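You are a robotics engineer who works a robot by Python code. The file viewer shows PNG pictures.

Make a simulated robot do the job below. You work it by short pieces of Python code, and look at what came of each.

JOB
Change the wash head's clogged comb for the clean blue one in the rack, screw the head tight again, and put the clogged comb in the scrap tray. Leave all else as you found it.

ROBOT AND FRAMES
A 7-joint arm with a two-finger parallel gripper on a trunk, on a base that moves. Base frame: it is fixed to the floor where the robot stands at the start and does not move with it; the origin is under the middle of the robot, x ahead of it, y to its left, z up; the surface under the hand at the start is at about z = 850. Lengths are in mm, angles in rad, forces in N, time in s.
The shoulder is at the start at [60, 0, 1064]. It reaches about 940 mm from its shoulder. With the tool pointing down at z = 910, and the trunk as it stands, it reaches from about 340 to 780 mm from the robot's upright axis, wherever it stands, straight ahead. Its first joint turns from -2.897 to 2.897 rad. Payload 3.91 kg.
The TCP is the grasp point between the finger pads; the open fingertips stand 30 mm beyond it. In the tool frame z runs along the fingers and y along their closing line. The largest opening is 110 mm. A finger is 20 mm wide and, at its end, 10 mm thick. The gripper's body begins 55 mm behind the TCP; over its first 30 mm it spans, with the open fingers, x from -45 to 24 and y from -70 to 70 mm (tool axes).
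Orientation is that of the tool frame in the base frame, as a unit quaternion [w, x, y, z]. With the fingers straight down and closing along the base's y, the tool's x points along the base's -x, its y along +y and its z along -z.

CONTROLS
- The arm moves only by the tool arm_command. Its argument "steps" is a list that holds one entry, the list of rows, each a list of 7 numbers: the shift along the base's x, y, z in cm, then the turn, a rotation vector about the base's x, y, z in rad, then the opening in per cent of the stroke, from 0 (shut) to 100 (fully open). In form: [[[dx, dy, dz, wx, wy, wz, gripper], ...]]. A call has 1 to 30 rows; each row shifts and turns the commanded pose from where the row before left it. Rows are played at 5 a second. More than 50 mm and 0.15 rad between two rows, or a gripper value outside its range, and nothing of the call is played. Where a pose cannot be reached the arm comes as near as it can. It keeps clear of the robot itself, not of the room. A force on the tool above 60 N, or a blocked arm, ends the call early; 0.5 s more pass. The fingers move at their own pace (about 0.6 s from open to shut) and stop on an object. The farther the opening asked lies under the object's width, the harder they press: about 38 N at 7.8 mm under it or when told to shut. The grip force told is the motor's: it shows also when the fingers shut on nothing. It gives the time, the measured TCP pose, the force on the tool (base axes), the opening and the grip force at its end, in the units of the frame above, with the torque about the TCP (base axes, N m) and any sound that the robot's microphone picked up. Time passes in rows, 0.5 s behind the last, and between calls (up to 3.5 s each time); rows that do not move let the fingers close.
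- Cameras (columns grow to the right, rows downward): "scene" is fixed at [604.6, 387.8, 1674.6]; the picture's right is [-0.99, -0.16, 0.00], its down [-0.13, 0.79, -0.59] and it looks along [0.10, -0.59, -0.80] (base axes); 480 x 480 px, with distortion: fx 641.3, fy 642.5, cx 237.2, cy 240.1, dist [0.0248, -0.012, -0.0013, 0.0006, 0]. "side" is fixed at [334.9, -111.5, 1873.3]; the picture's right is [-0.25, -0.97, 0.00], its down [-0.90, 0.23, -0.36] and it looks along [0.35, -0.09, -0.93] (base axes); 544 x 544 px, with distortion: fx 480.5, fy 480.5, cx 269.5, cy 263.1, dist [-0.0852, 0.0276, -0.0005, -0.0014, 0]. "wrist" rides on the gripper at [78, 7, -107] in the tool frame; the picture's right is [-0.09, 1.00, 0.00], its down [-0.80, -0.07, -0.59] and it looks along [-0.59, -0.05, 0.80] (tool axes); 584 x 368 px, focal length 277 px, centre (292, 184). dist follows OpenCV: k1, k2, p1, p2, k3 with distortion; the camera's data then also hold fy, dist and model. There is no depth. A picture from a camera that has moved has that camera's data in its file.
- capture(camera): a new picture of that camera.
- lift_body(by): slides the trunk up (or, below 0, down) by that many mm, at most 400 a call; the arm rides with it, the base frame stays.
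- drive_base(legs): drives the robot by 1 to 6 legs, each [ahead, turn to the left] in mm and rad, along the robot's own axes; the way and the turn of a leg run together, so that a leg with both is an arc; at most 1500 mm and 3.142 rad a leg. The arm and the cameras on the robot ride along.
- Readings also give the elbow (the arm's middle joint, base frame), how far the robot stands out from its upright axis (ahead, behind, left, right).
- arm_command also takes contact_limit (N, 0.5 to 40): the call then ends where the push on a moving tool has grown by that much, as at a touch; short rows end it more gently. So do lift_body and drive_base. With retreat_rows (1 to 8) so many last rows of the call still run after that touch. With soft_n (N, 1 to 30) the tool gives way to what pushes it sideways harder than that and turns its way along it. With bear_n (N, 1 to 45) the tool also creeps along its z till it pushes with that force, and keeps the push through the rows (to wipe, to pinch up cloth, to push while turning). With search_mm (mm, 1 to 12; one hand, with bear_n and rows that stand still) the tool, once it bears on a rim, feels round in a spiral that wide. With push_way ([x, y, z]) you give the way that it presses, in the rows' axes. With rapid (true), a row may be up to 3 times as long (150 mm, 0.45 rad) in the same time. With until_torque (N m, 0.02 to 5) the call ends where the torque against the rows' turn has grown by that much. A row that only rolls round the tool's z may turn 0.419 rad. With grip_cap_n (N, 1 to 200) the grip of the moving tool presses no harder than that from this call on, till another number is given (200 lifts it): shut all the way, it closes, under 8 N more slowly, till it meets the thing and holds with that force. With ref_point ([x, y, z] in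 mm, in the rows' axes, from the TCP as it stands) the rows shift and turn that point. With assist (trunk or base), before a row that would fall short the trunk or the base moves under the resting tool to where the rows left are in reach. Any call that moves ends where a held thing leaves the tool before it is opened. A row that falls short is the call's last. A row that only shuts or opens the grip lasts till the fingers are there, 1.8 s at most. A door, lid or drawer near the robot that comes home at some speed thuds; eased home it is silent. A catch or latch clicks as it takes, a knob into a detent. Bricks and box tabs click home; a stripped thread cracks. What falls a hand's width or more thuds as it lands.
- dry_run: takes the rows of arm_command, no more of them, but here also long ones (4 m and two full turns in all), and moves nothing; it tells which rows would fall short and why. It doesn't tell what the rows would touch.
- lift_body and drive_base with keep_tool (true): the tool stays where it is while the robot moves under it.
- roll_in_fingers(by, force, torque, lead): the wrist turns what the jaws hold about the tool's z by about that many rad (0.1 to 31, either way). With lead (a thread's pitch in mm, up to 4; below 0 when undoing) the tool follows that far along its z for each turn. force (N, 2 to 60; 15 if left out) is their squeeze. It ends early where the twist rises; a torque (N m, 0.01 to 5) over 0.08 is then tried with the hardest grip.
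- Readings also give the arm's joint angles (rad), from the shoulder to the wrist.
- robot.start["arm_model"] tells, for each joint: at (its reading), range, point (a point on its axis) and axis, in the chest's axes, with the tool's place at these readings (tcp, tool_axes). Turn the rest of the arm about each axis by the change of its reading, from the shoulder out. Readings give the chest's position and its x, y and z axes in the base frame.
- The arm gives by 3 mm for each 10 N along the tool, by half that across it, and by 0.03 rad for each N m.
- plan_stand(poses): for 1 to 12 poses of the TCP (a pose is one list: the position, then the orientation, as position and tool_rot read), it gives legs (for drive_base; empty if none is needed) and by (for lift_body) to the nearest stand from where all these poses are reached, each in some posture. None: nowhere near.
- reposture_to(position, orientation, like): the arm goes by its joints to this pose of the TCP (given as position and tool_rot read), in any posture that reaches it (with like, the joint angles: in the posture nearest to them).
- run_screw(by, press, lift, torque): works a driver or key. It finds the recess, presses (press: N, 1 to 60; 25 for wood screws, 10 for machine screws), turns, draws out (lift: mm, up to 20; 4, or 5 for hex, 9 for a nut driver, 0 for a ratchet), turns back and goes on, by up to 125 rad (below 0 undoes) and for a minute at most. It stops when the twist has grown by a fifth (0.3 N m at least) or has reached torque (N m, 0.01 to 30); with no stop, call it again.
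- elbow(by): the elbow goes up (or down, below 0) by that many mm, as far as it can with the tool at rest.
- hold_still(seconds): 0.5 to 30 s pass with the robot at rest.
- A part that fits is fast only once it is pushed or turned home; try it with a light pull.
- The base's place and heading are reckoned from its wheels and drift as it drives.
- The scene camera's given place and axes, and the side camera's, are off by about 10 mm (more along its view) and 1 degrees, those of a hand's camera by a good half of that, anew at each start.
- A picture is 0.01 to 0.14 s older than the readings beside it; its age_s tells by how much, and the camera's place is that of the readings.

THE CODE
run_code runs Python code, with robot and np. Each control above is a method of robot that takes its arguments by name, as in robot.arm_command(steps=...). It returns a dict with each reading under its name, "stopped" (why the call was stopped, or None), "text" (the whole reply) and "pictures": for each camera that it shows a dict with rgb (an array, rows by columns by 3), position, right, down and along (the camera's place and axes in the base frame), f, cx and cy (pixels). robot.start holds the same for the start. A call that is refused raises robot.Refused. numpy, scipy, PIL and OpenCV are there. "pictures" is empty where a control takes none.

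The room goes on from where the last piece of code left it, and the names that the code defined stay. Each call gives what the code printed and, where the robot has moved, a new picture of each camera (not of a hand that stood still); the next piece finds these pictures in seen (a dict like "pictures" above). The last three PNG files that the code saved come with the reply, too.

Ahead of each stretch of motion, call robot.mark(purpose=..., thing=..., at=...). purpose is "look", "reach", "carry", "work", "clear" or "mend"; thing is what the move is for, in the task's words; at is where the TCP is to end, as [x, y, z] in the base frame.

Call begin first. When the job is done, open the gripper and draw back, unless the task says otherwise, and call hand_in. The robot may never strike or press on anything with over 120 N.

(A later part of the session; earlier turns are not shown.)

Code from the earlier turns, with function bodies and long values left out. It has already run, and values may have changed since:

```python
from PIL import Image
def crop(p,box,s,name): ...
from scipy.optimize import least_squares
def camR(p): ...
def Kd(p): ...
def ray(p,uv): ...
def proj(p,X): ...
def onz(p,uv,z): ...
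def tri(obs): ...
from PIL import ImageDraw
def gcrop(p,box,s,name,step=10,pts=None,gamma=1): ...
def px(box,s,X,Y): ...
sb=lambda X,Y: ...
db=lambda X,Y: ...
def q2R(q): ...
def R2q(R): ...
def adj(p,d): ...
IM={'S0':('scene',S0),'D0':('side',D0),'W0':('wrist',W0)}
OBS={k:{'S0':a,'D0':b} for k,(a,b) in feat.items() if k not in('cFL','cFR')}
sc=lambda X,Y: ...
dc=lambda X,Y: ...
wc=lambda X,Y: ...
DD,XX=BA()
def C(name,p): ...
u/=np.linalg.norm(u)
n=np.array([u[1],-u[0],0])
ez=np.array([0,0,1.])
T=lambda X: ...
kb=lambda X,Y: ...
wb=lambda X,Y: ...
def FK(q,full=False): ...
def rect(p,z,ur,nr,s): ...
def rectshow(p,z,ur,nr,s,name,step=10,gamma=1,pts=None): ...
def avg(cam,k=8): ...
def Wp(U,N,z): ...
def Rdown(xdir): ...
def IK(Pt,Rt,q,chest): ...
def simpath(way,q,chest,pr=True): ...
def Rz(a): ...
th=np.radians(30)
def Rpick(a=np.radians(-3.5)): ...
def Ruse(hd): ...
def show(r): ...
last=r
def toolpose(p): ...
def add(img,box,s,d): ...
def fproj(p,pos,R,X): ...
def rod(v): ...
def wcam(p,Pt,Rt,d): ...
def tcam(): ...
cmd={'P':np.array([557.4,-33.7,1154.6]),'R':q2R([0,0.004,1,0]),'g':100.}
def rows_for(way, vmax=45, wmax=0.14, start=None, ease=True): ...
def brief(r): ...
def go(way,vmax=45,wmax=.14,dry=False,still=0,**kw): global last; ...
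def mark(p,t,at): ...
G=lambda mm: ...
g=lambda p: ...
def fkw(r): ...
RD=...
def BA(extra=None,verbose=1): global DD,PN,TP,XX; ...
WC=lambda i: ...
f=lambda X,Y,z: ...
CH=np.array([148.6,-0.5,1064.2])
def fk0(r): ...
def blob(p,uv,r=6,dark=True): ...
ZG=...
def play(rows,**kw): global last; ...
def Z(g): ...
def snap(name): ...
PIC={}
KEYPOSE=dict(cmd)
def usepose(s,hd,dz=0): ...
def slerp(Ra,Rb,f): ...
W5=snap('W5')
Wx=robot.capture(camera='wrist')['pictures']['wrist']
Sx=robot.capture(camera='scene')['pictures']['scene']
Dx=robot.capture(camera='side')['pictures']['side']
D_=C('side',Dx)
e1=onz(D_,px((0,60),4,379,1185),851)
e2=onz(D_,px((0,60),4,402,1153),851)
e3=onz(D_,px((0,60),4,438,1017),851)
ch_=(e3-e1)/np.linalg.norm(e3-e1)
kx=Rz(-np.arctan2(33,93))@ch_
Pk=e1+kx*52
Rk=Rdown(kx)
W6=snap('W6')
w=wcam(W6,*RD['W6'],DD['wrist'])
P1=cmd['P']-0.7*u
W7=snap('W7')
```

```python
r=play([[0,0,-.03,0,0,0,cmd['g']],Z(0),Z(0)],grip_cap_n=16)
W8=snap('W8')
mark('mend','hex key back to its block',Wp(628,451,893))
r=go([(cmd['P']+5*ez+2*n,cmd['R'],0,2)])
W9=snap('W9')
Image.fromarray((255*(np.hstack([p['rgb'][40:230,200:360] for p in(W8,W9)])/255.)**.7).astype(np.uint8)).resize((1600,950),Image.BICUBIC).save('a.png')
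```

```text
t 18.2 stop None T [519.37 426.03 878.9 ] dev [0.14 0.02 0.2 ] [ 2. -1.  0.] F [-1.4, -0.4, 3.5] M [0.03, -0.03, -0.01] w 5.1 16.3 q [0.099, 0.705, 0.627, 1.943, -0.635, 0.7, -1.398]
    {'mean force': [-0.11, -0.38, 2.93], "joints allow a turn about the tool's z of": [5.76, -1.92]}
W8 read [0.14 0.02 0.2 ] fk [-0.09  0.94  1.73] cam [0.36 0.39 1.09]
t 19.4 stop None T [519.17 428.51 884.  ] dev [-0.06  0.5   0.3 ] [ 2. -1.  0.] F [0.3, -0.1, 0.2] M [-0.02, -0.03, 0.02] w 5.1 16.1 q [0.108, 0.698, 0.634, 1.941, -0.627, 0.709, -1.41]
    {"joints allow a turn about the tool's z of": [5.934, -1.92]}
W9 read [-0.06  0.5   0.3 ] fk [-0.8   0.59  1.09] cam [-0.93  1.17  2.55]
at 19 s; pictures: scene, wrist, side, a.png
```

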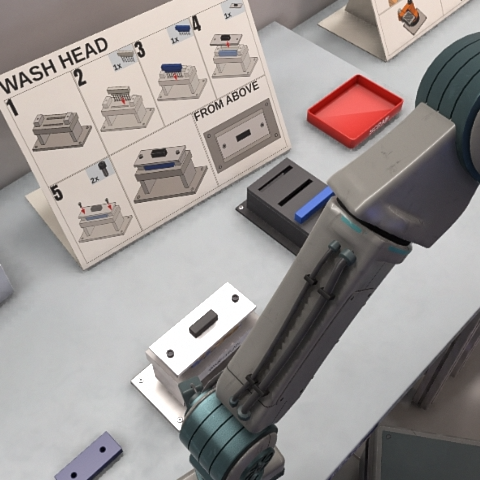

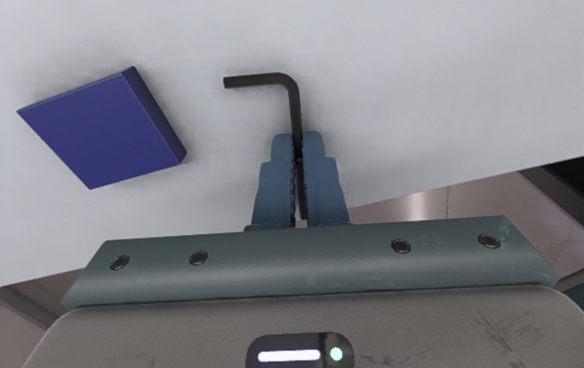

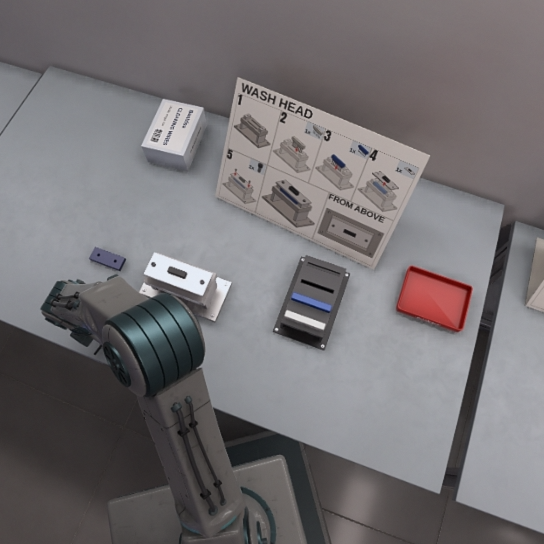

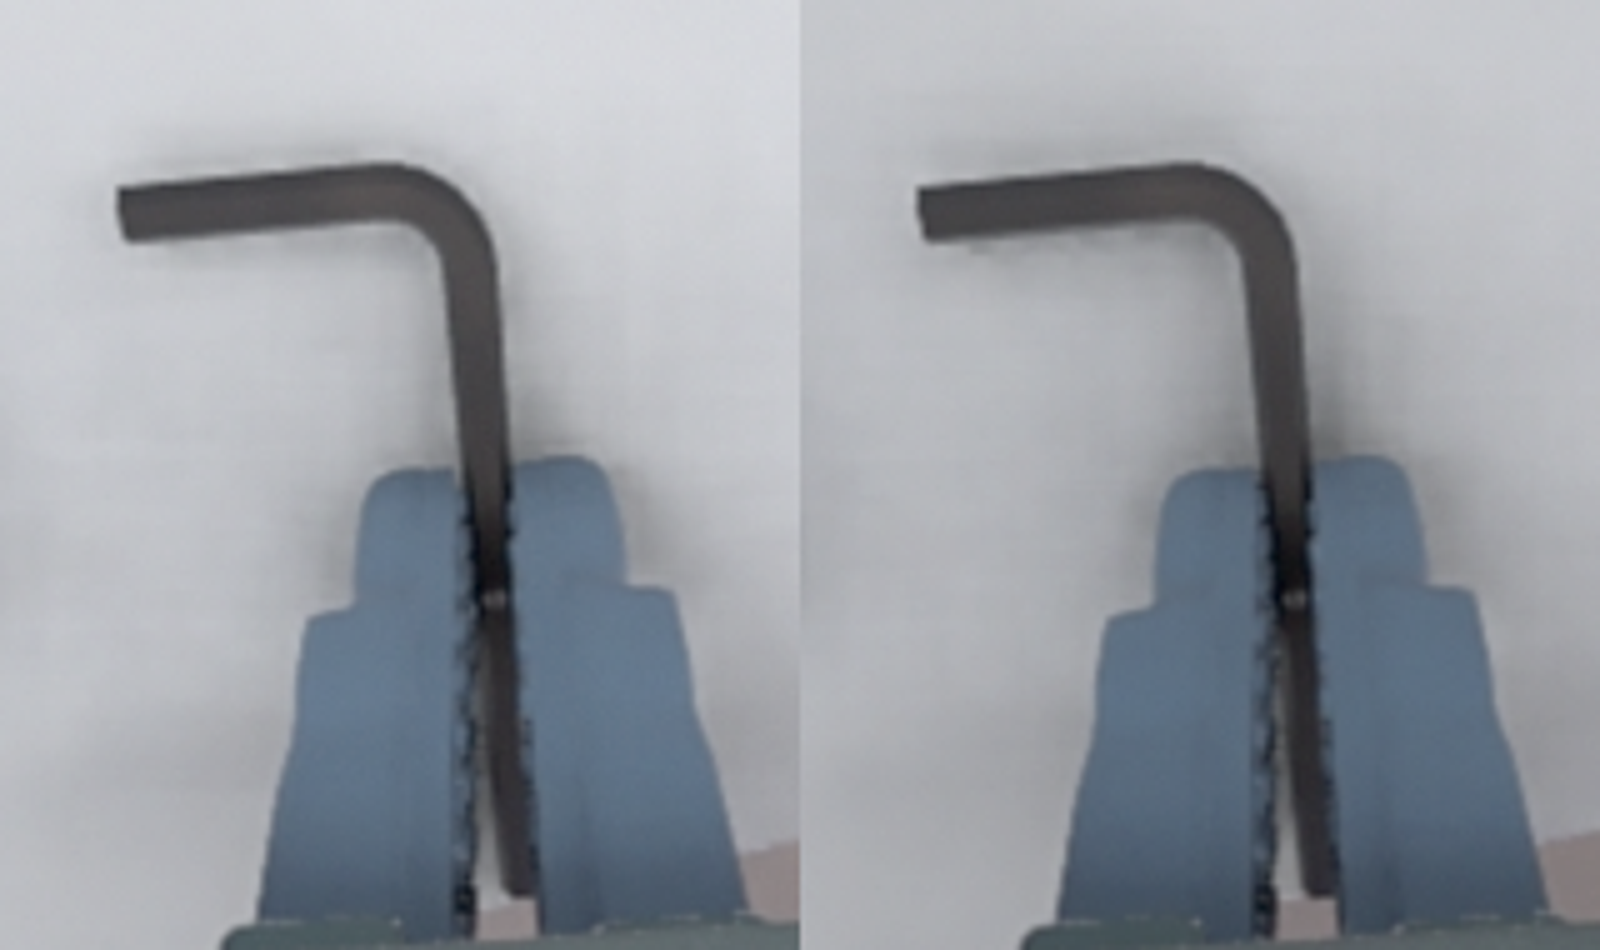

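```python
tc=tcam()
def onplane(p,uv,nrm,c):
    o,v=ray(p,uv);nrm=np.array(nrm,float);return o+v*(c-o@nrm)/(v@nrm)
for xy,z in [((1322,893),28),((1295,599),26),((1272,300),28),((922,213),28),((1150,192),28)]:
    print(onz(tc,px((200,40),5,xy[0]-800,xy[1]),z))
pts=proj(tc,[[x,0,28] for x in range(-55,45,10)])
gcrop(W9,(200,40,360,230),6,'a.png',10,pts=pts,gamma=.7)
```

```text
[-53.48   0.01  28.  ]
[-5.46 -0.08 26.  ]
[28.5  0.2 28. ]
[ 40.03 -32.77  28.  ]
[ 40.01 -10.55  28.  ]
at 19 s; pictures: a.png
```

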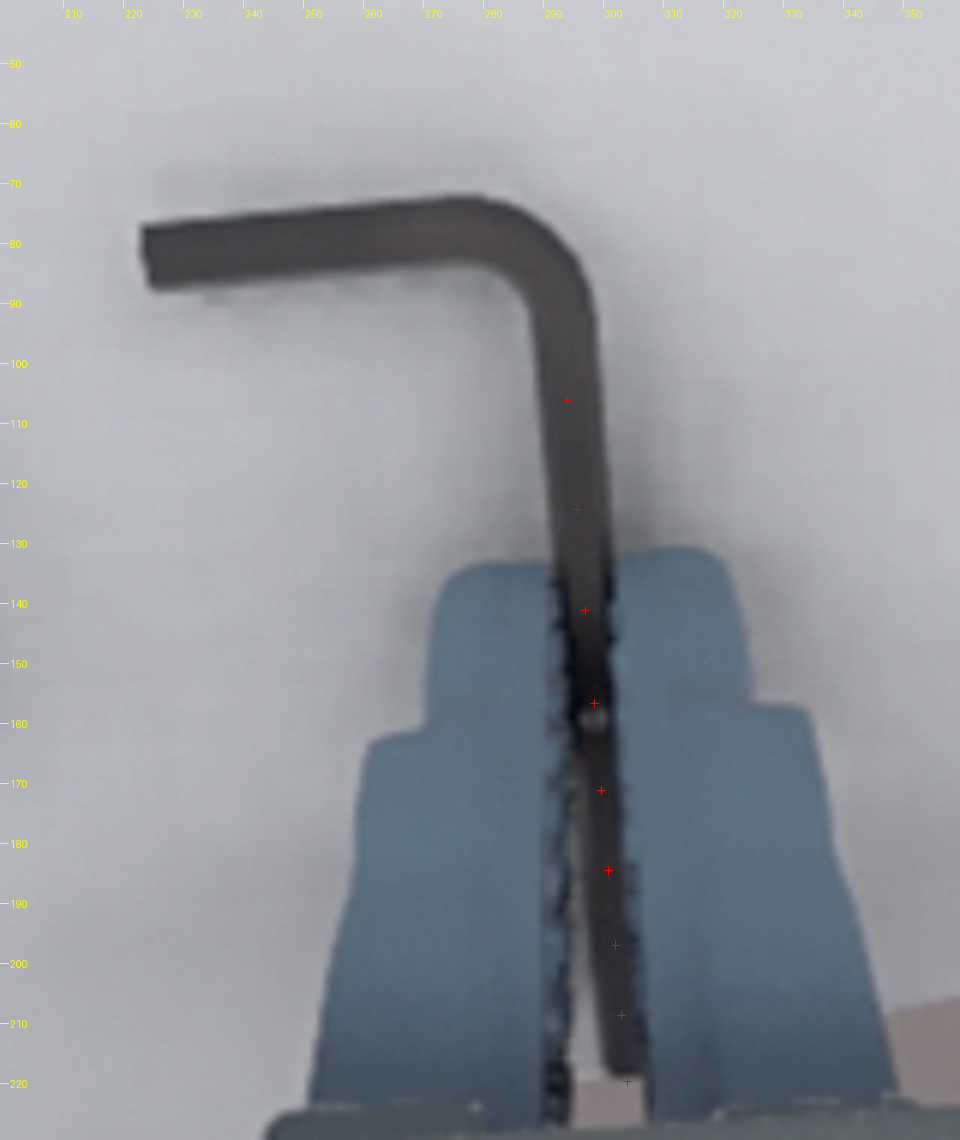

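```python
Rb=Rdown(-u);Pb=Wp(631.5,452.5,896)
way=[(cmd['P']+14*ez+14*n+3*u,slerp(cmd['R'],Rb,.08),0,12),(Wp(560,455,902),slerp(cmd['R'],Rb,.45),0),(Pb+3*ez-3*u,slerp(cmd['R'],Rb,.96),0),(Pb,Rb,0,4)]
r=go(way,vmax=25,wmax=.12)
if not r['stopped']:
    W10=snap('W10');w=wcam(W10,*RD['W10'],DD['wrist'])
    gcrop(W10,(0,0,400,230),3.5,'a.png',20,pts=proj(w,list(XX.values())),gamma=.8)
```

```text
t 23.3 stop None T [634.22 453.89 895.7 ] dev [ 2.72  1.39 -0.3 ] [ 0. -4. -1.] F [0.1, -0.2, -0.5] M [-0.01, 0.01, 0.01] w 5.1 16.6 q [-0.251, 0.815, 0.312, 1.499, -0.3, 0.871, -0.293]
    {"joints allow a turn about the tool's z of": [4.189, -3.142]}
W10 read [ 2.72  1.39 -0.3 ] fk [1.56 1.13 0.92] cam [3.02 0.65 1.57]
at 23 s; pictures: scene, wrist, side, a.png
```

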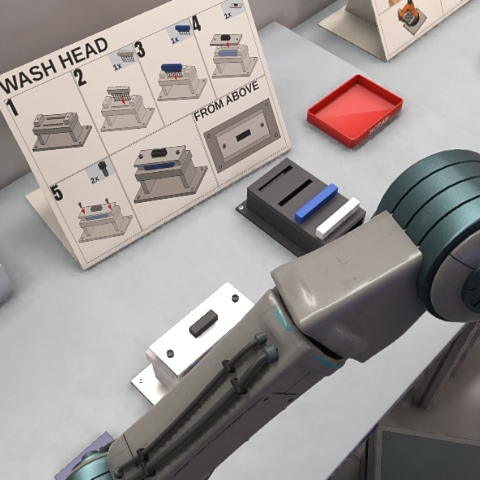

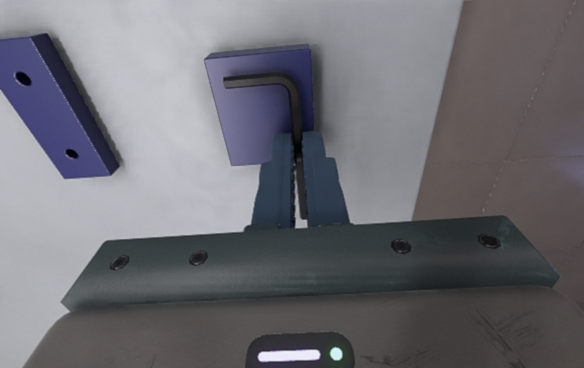

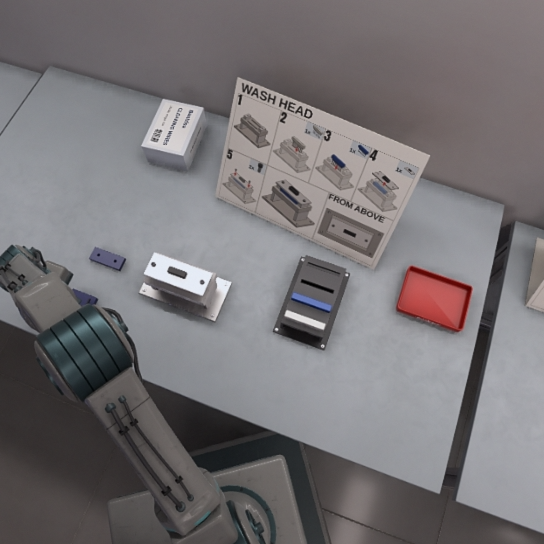

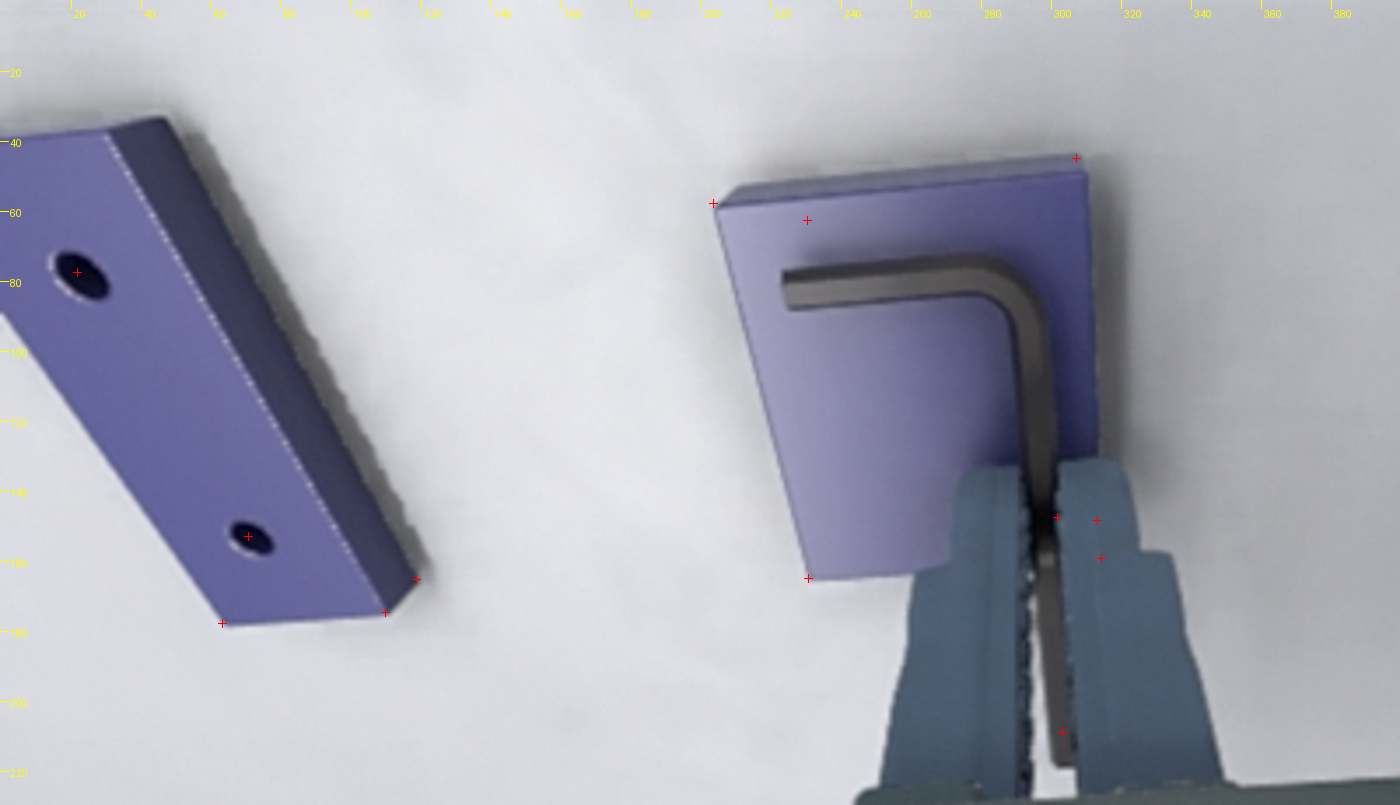

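```python
r=go([(cmd['P']-3.4*ez,cmd['R'],0,1.5)])
r=play([Z(G(13))])
Kc=cmd['P']-28*ez   # key axis under the TCP, in commanded terms
Rp0=Rpick(0)
Kg=Kc+23*u
mark('mend','hex key, deep grip',Kg-22*Rp0[:,2])
r=go([(cmd['P']+1.5*ez+6*u,cmd['R'],cmd['g'],10),(Kg+29.5*ez,cmd['R'],cmd['g'],12),(Kg-28*slerp(Rb,Rp0,.5)[:,2],slerp(Rb,Rp0,.5),cmd['g']),(Kg-26*Rp0[:,2],Rp0,cmd['g'])],wmax=.11)
W11=snap('W11');w=wcam(W11,*RD['W11'],DD['wrist'])
gcrop(W11,(110,0,350,200),6,'a.png',10,pts=proj(w,list(XX.values())),gamma=.7)
```

```text
t 24.3 stop None T [631.   452.99 894.3 ] dev [-0.5   0.49  1.7 ] [ 0. -4. -1.] F [0.0, -0.1, 2.3] M [-0.01, 0.03, -0.02] w 5.1 16.7 q [-0.25, 0.819, 0.312, 1.499, -0.302, 0.867, -0.295]
    {"joints allow a turn about the tool's z of": [4.189, -3.142]}
t 24.9 stop None T [631.18 453.23 894.3 ] dev [-0.32  0.73  1.7 ] [-0.  4.  1.] F [-0.3, -1.3, 3.4] M [0.01, -0.03, -0.01] w 13.1 0.1 q [-0.25, 0.824, 0.314, 1.491, -0.298, 0.878, -0.298]
    {'mean force': [-0.8, -0.66, 3.44], "joints allow a turn about the tool's z of": [4.189, -3.142]}
t 26.9 stop None T [653.35 438.51 895.4 ] dev [-1.15 -0.99  8.28] [-9.  5. -1.] F [-8.5, -1.7, 17.1] M [-0.25, 0.26, -0.06] w 12.7 0.1 q [-0.717, 0.796, -0.087, 1.606, -0.7, 0.719, 0.232]
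    {"joints allow a turn about the tool's z of": [4.014, -3.491]}
W11 read [-1.15 -0.99  8.28] fk [-0.13 -0.52  6.22] cam [ 0.24 -1.31  8.79]
at 27 s; pictures: scene, wrist, side, a.png
```

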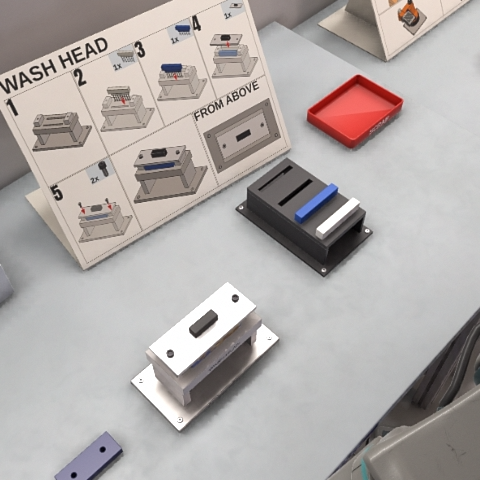

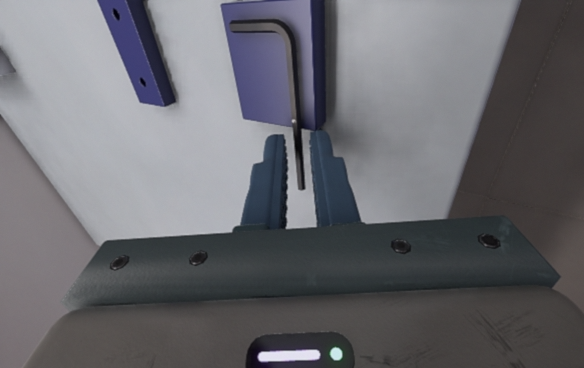

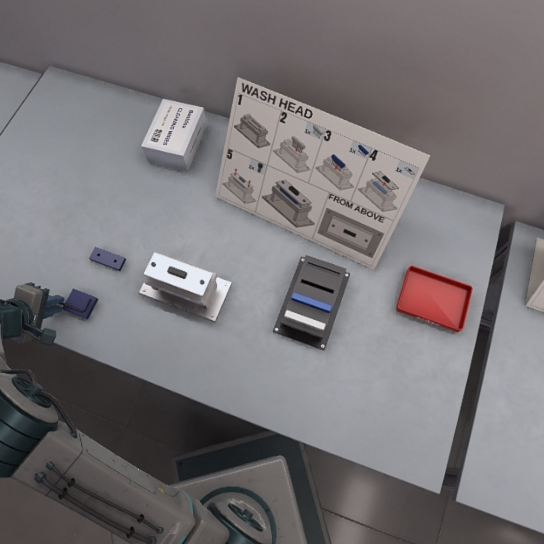

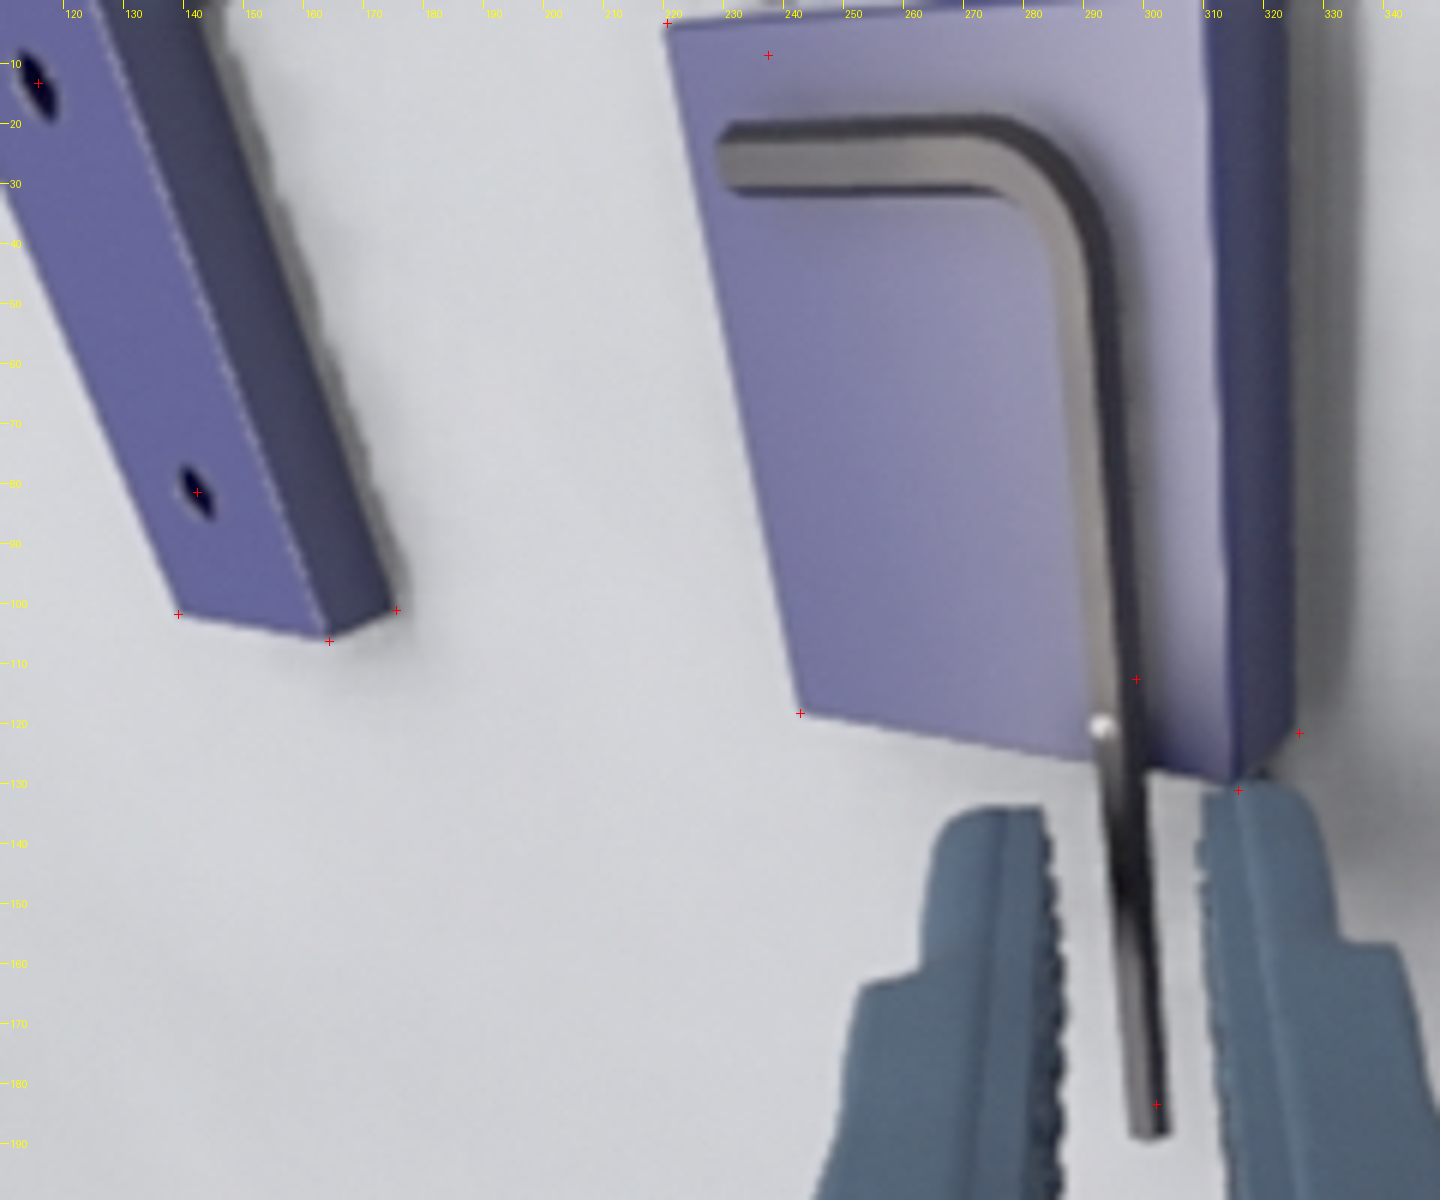

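```python
zb=XX['kBLt'][2]
A_=onz(w,px((110,0),6,1103,726),zb+4.3);B_=onz(w,px((110,0),6,1150,1136),zb+2);Cc=onz(w,px((110,0),6,800,715),zb)
print(T(A_),T(B_),T(Cc),T(XX['kBLt']))
w4=WC('W4');print('first grip',T(onz(w4,px((110,0),6,1093,689),zb+4.3)),T(onz(w4,px((110,0),6,1143,1143),zb+2)),T(KEYPOSE['P']),T(TP['W4'][0]))
kn=(T(A_)[1]+T(B_)[1])/2
Pf=Wp(657.4,kn-11.3,884.3);print(T(Pf))
r=go([(cmd['P']+7*ez,cmd['R'],cmd['g'],7),(Pf-10*Rp0[:,2]+.5*u,Rp0,cmd['g'],4)])
r=go([(Pf-6*Rp0[:,2],Rp0,G(9),3),(Pf,Rp0,G(9),2)],contact_limit=4)
W12=snap('W12');w=wcam(W12,*RD['W12'],DD['wrist'])
gcrop(W12,(110,0,350,210),6,'a.png',10,pts=proj(w,list(XX.values())),gamma=.7)
```

```text
[638.22 456.09 866.89] [686.56 456.07 864.59] [644.4  496.04 862.59] [644.2  495.86 862.59]
first grip [632.85 451.75 866.89] [681.68 455.37 864.59] [657.41 440.76 884.95] [657.37 441.72 884.19]
[657.4  444.78 884.3 ]
t 27.7 stop None T [658.05 441.3  893.1 ] dev [0.15 1.52 0.14] [ 2.  2. -3.] F [0.0, 0.2, 0.3] M [-0.01, -0.02, 0.03] w 12.8 0.1 q [-0.716, 0.799, -0.087, 1.6, -0.702, 0.709, 0.236]
    {"joints allow a turn about the tool's z of": [4.014, -3.491]}
t 29.2 stop None T [659.07 447.21 884.9 ] dev [1.67 2.43 0.6 ] [ 2.  2. -0.] F [-1.0, 0.2, -0.1] M [0.01, -0.01, -0.04] w 10.2 0.1 q [-0.709, 0.817, -0.093, 1.592, -0.705, 0.695, 0.237]
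    {"joints allow a turn about the tool's z of": [4.014, -3.491]}
W12 read [1.67 2.43 0.6 ] fk [0.5  1.65 1.14] cam [ 1.43 -0.08  0.31]
at 29 s; pictures: scene, wrist, side, a.png
```

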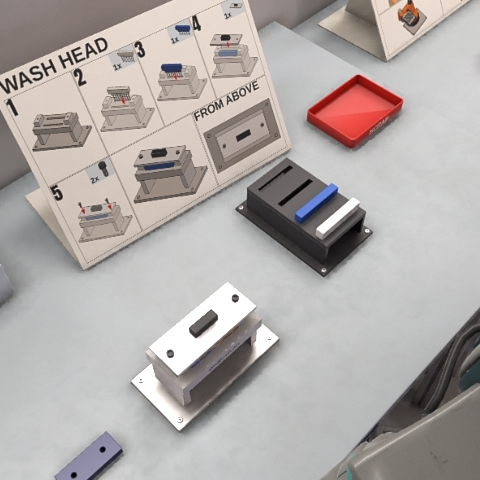

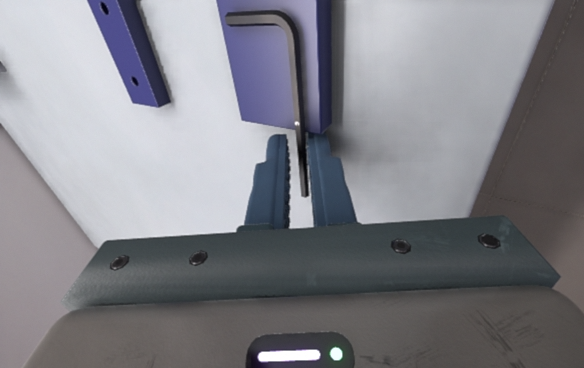

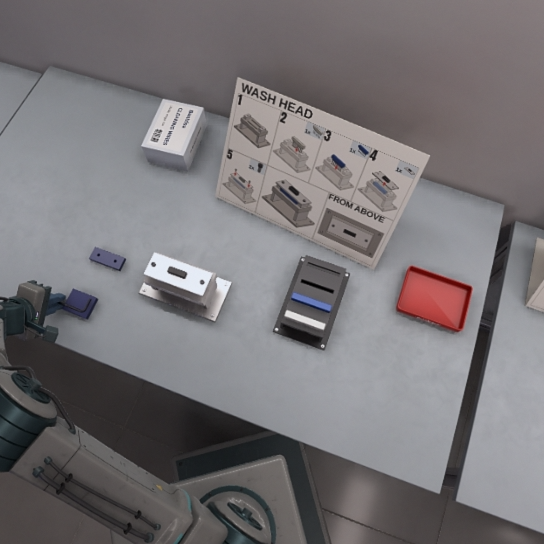

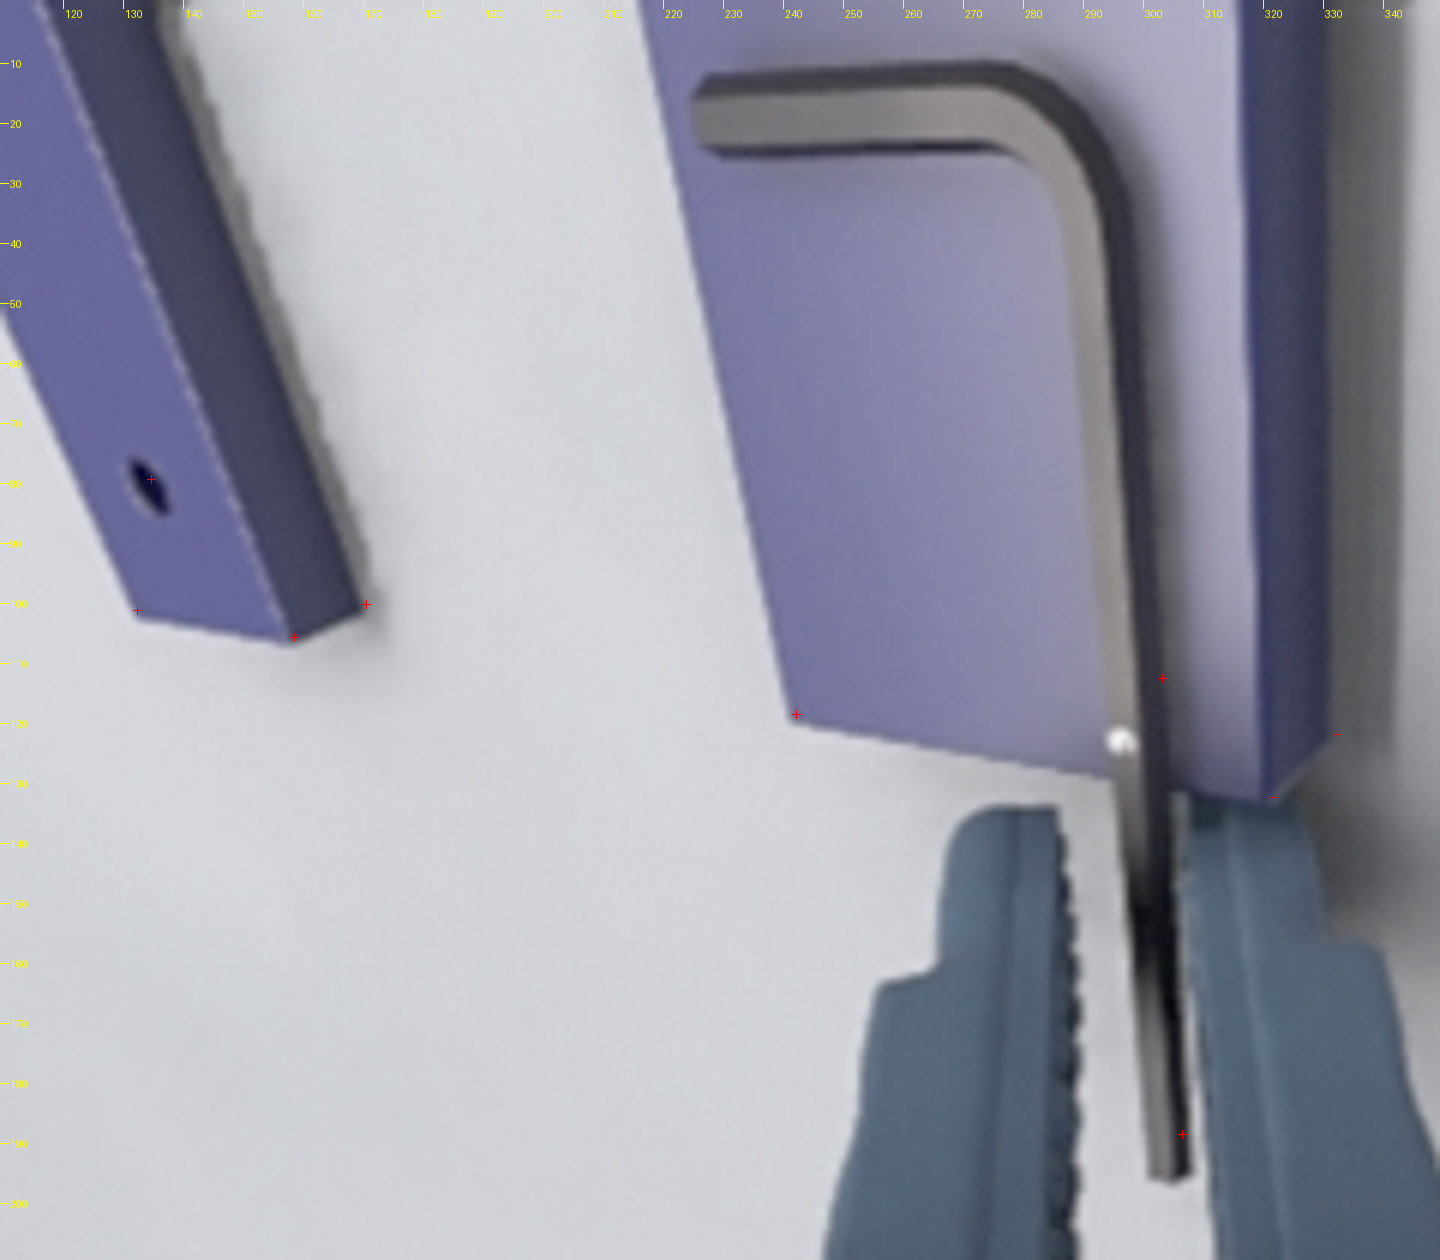

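```python
d=Rp0@np.array([0,2.0,0.2])
r=play(rows_for([(cmd['P']+d,cmd['R'],cmd['g'])])+[Z(cmd['g']),Z(0)],grip_cap_n=200)
KEYPOSE=dict(cmd)
W13=snap('W13')
mark('carry','hex key to the left screw',usepose(XX['screwL'],55)[0])
r=go([(cmd['P']+12*ez+1*u,cmd['R'],0,4)])
W14=snap('W14')
def side_by(ps,box,s,name,gamma=.7):
    a=np.hstack([p['rgb'][box[1]:box[3],box[0]:box[2]] for p in ps]);a=(255*(a/255.)**gamma).astype(np.uint8)
    Image.fromarray(a).resize((int(a.shape[1]*s),int(a.shape[0]*s)),Image.BICUBIC).save(name)
side_by([W13,W14],(200,0,350,210),5,'a.png')
```

```text
t 30.1 stop None T [658.19 443.91 883.  ] dev [ 0.79  0.76 -0.13] [ 1. -1. -2.] F [-0.1, 0.1, 1.7] M [-0.08, 0.03, -0.02] w 4.1 38.1 q [-0.714, 0.819, -0.096, 1.597, -0.709, 0.691, 0.244]
    {'mean force': [1.12, 0.03, 1.88], "joints allow a turn about the tool's z of": [4.014, -3.491]}
W13 read [ 0.79  0.76 -0.13] fk [-0.24  1.72  0.13] cam [-0.54  1.25  0.72]
t 31.5 stop None T [658.35 443.79 894.2 ] dev [-0.05  0.64 -0.93] [ 5.  1. -2.] F [-0.2, 0.3, -0.4] M [-0.01, 0.01, 0.0] w 4.1 37.9 q [-0.709, 0.798, -0.087, 1.595, -0.7, 0.71, 0.227]
    {"joints allow a turn about the tool's z of": [4.014, -3.491]}
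W14 read [-0.05  0.64 -0.93] fk [-0.32  0.86  0.06] cam [-0.11  0.03 -0.33]
at 31 s; pictures: scene, wrist, side, a.png
```

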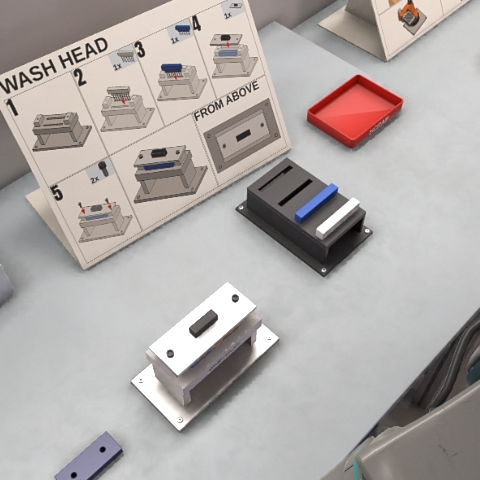

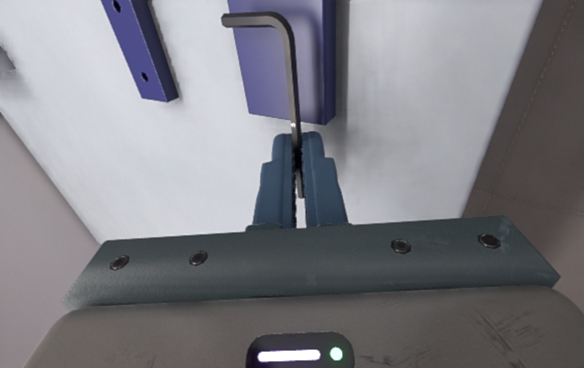

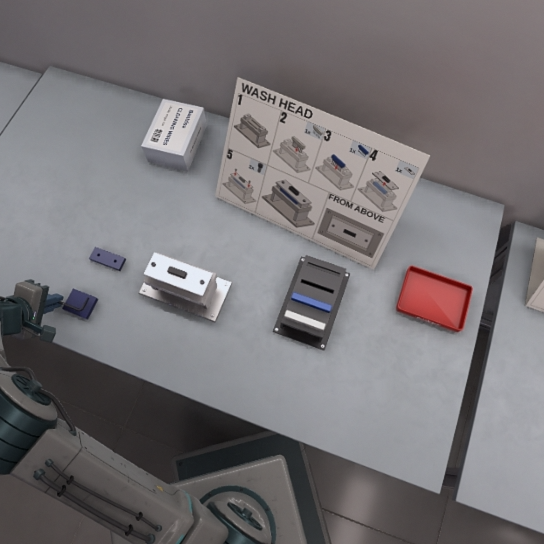

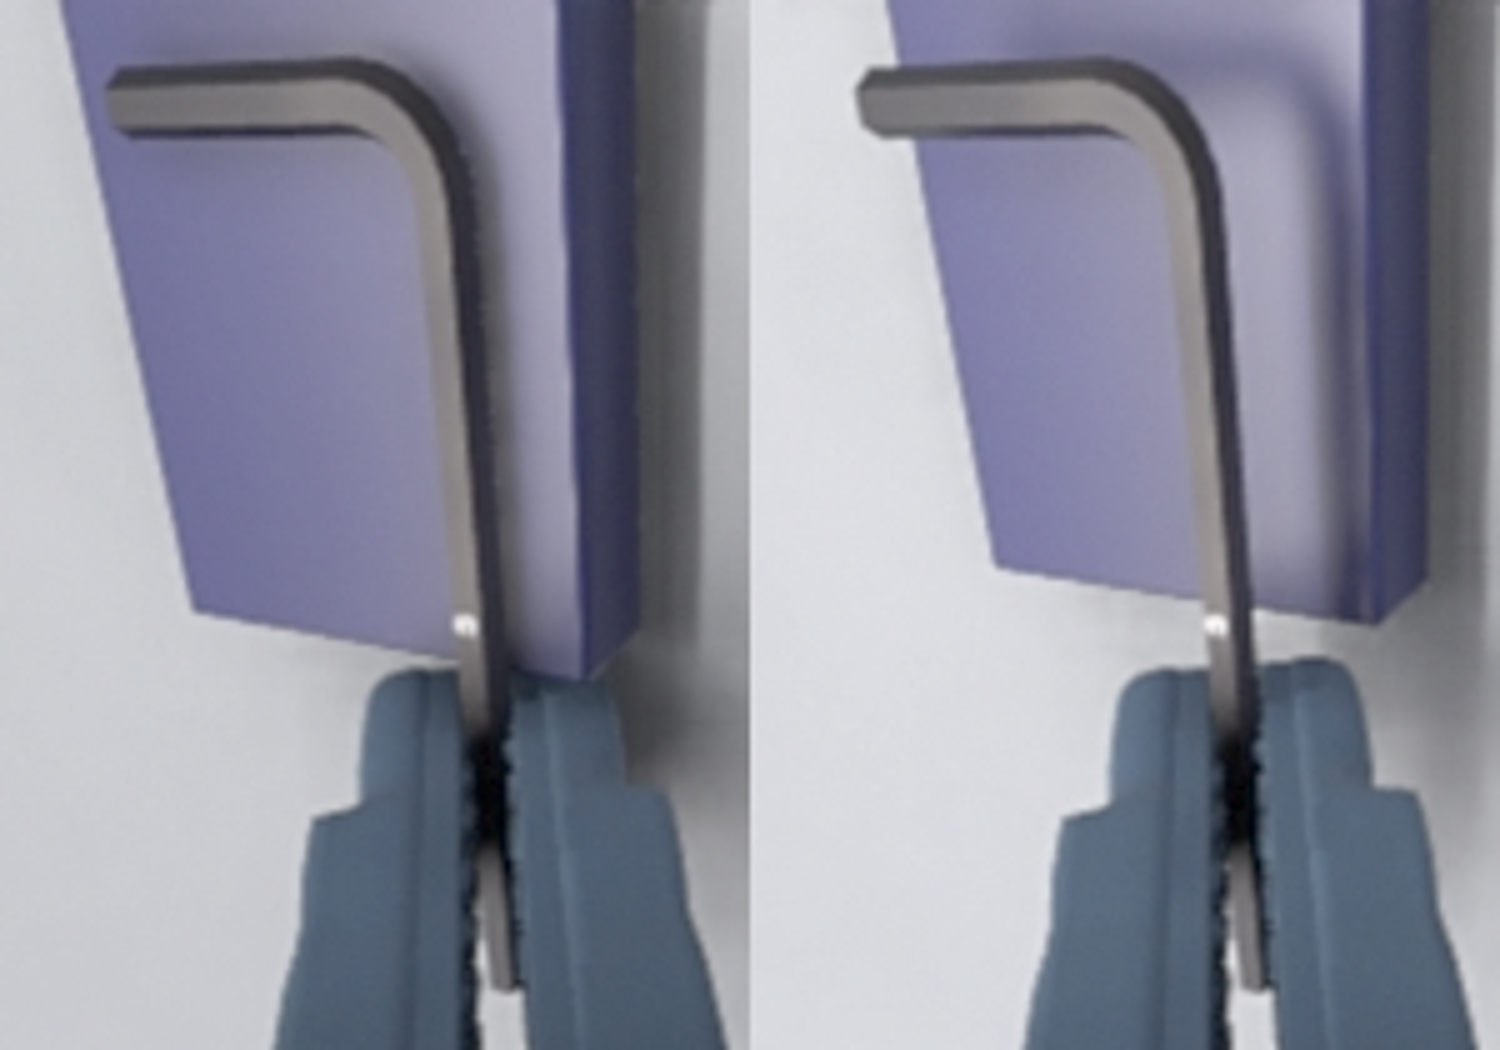

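```python
for i in('W5','W6','W10'): IM[i]=('wrist',PIC[i])
add('W5',(150,0),3,{'bFL':(538,73),'covFL':(480,111),'covBL':(297,310),'holeR':(627,394),'holeL':(700,474),'hBLt':(691,526),'hFLt':(764,477),'kBRt':(896,181),'kBLt':(981,326),'kFLt':(1153,210),'kFRt':(1077,38),'bBL':(345,272)})
add('W6',(0,0),3.5,{'kBLt':(152,320),'kBRt':(492,197),'kFLt':(372,584),'kFRt':(668,498),'kFRb':(687,464)})
add('W10',(0,0),3.5,{'holeR':(80,276),'holeL':(251,539),'hBLt':(224,627),'hFLt':(387,615),'hFLb':(420,580),'kBRt':(715,208),'kFRt':(1087,170),'kBLt':(810,580)})
add('S0',(40,260),4,{'bBL':(403,482)});ZG[3].append('bBL');ZG[8].append('kFRt')
for i in('D0','W1'):OBS['kFRb'].pop(i)
BA(verbose=1)
w=WC('W5')
def stretch(p,z,ur,nr,s,name,lo=None,hi=None,pts=None,step=1):
    q=dict(p);a=p['rgb'].astype(np.float32).mean(2);q['rgb']=a;b=rect(q,z,ur,nr,s)
    lo=b.min() if lo is None else lo;hi=lo+70 if hi is None else hi
    im=Image.fromarray(np.clip((b-lo)/(hi-lo)*255,0,255).astype(np.uint8)).convert('RGB');d=ImageDraw.Draw(im)
    for x in np.arange(np.ceil(ur[0]),ur[1],step): X=(ur[1]-x)*s;d.line([(X,0),(X,8)],fill='red');d.text((X+2,8),'%g'%x,fill='red')
    for y in np.arange(np.ceil(nr[0]),nr[1],step): Y=(nr[1]-y)*s;d.line([(0,Y),(8,Y)],fill='red');d.text((10,Y-5),'%g'%y,fill='red')
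    if pts is not None:
        for q in pts:
            X=(ur[1]-q[0])*s;Y=(nr[1]-q[1])*s;d.ellipse([X-1.5,Y-1.5,X+1.5,Y+1.5],fill='red')
    im.save(name)
zs=XX['covFL'][2]+5
stretch(w,zs,(456,470),(583,597),50,'a.png')
tc=tcam()
def keypts(x):
    x0,zk,b,t_=x;e1=np.array([np.cos(b),0,np.sin(b)]);e3=np.array([-np.sin(b),0,np.cos(b)]);ey=np.array([0,1.,0])
    s=-np.cos(t_)*ey+np.sin(t_)*e3;up=-np.sin(t_)*ey-np.cos(t_)*e3;c=np.array([0,0,zk])+x0*e1;tip=c+32.8*s
    return dict(v1=tip+2.31*e1,c1=tip+1.155*e1+2*up,c2=tip-1.155*e1+2*up,v2=tip-2.31*e1,spot=c-45.5*e1+2*up,end=c-93.3*e1+1*up,tip=tip,c=c,s=s,e1=e1)
ko={'v1':(872,69),'c1':(857,90),'c2':(861,122),'v2':(880,138),'spot':(1215,626),'end':(1258,992)}
ko={k:px((200,0),5,v[0]-750,v[1]) for k,v in ko.items()}
s_=least_squares(lambda x:np.r_[np.concatenate([proj(tc,keypts(x)[k])-ko[k] for k in ko])/.4,x[2]/.01,(x[3]-th)/.015],[63,22,0,th]);print();print(s_.x,np.degrees(s_.x[2:]),s_.fun*.4,keypts(s_.x)['tip'])
```

```text
cost 47.28063310357456 fw -0.7215767457306445 [ 0.09 -0.24 -0.1   0.38 -0.08  0.11  0.09 -0.25  0.33 -0.09 -0.37  0.1 ]
scene [-3.03  1.56 20.16] [-0.59 -0.04 -0.06]
side [ 3.    3.69 -9.16] [-0.51  0.09 -0.97]
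wrist [-3.11  1.71 -1.22] [ 0.2   0.04 -0.15]
W0 [-0.3   1.94  0.03] [ 0.95 -0.46 -2.51]
W1 [0.69 0.65 0.13] [-0.97  0.09  0.15]
W2 [ 0.46 -1.12  0.35] [ 0.15 -0.33  1.15]
W3 [-0.85  0.04 -0.43] [0.44 0.12 0.22]
W4 [-0.06 -0.01 -0.17] [-0.31  0.18 -0.08]
W5 [-0.37 -0.24  0.33] [-0.13  0.9  -0.63]
W6 [ 0.6   0.34 -0.05] [-0.31 -0.01  0.89]
W10 [-0.21 -0.14 -0.13] [ 0.08 -0.02 -1.73]
screwL [462.2  589.28 950.3 ]; screwR [350.36 588.74 950.29]; covFL [473.51 562.79 946.38]; covFR [338.13 562.31 946.44]; covBL [474.1  615.84 946.43]; covBR [338.27 615.07 946.43]; holeR [584.49 590.11 860.76]; holeL [628.48 590.16 860.94]; bFL [490.82 550.63 857.23]; bFR [322.6  549.67 857.22]; bBR [322.44 628.28 857.21]; rFL [179.95 569.95 857.13]; rFR [ 74.55 569.55 857.17]; rBL [179.98 744.93 857.15]; whFR [ 84.41 587.89 919.15]; whBR [ 84.14 601.29 919.24]; whFL [170.24 588.41 919.09]; whBL [169.69 601.83 919.21]; blFR [ 84.51 629.93 919.08]; blBR [ 84.29 643.54 919.23]; blFL [170.   630.37 919.12]; blBL [169.21 643.4  919.18]; trFL [-52.42 705.31 874.79]; trFR [-197.23  701.68  874.76]; trBR [-198.39  806.25  874.83]; trBL [-54.43 807.14 874.91]; shR [ 19.95 779.38 852.83]; shL [433.28 829.51 852.79]; kEnd [680.11 453.6  866.92]; kFLb [644.22 444.31 850.38]; kSpot [632.66 451.38 868.43]; kBRt [583.15 494.74 863.38]; kTip [585.6  481.7  866.92]; kBLt [643.82 495.21 863.31]; hBLt [645.77 605.54 860.87]; hFLt [645.96 574.47 860.86]; hFLb [645.48 573.53 850.4 ]; kFLt [644.21 444.45 863.41]; kFRt [583.16 444.2  863.35]; bBL [490.44 628.69 857.15]; 
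[64.75 20.29  0.    0.53] [ 0.05 30.12] [-0.63  0.89  0.01  0.33  0.44 -0.17  0.15 -1.21  0.74  0.06 -0.17  0.06  0.03  0.06] [ 64.73 -28.37  36.81]
at 31 s; pictures: a.png
```

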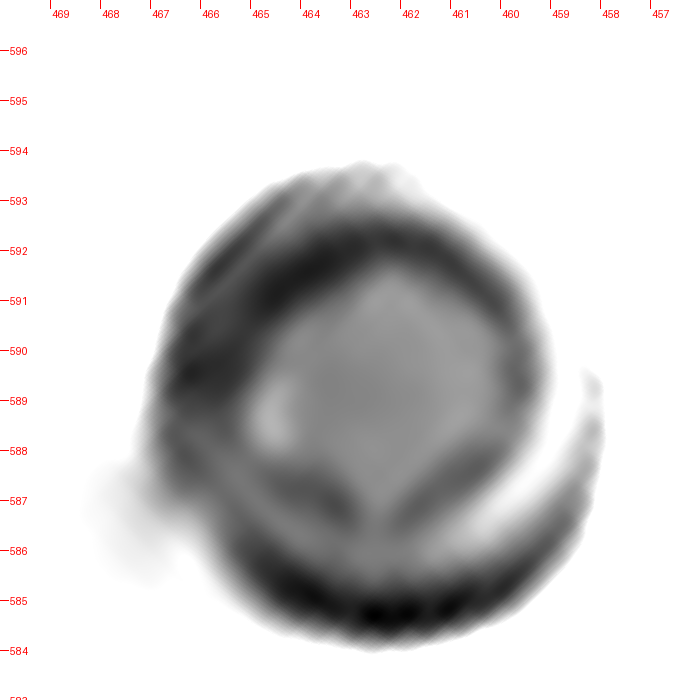

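```python
KX=s_.x.copy();tipT=keypts(KX)['tip']
sL=Wp(462.45,589.6,951.4);sR=Wp(350.5,589.1,951.4)
Pu,Ru=usepose(sL,50,6)
Rm=Rdown(Rz(np.radians(-150))[:,0])
way=[(Wp(652,462,935),slerp(Rp0,Rm,.2),0),(Wp(615,520,990),slerp(Rp0,Rm,.75),0),(Wp(585,560,1008),Rm,0),(Pu+12*ez+10*u,slerp(Rm,Ru,.92),0),(Pu,Ru,0,10)]
simpath([w_[:2] for w_ in way]+[usepose(sL,110)],last['joint angles'],CH)
go(way,vmax=28,wmax=.11,dry=True)
```

```text
[-0.58  0.74 -0.    1.54 -0.56  0.81  0.1 ] err 0.000 m6 0.71 elb [ 385.  273. 1320.] wr [ 656.  378. 1122.]
[-0.29  0.69  0.14  1.4  -0.25  1.02 -0.11] err 0.000 m6 0.81 elb [ 338.  333. 1332.] wr [ 619.  493. 1193.]
[-0.15  0.71  0.17  1.31 -0.12  1.13 -0.19] err 0.000 m6 1.02 elb [ 317.  364. 1329.] wr [ 585.  560. 1213.]
[ 0.74  0.67  0.6   1.82  1.03  0.65 -0.55] err 0.000 m6 0.65 elb [ 110.  430. 1344.] wr [ 280.  649. 1128.]
[ 0.83  0.71  0.67  1.88  1.19  0.6  -0.68] err 0.000 m6 0.60 elb [  87.  439. 1333.] wr [ 263.  639. 1103.]
[ 0.42  1.11  0.53  0.98  0.46  1.61 -0.49] err 0.000 m6 0.65 elb [ 210.  514. 1204.] wr [ 405.  787. 1097.]
23 every row is in reach
at 31 s; pictures: scene, wrist, side
```

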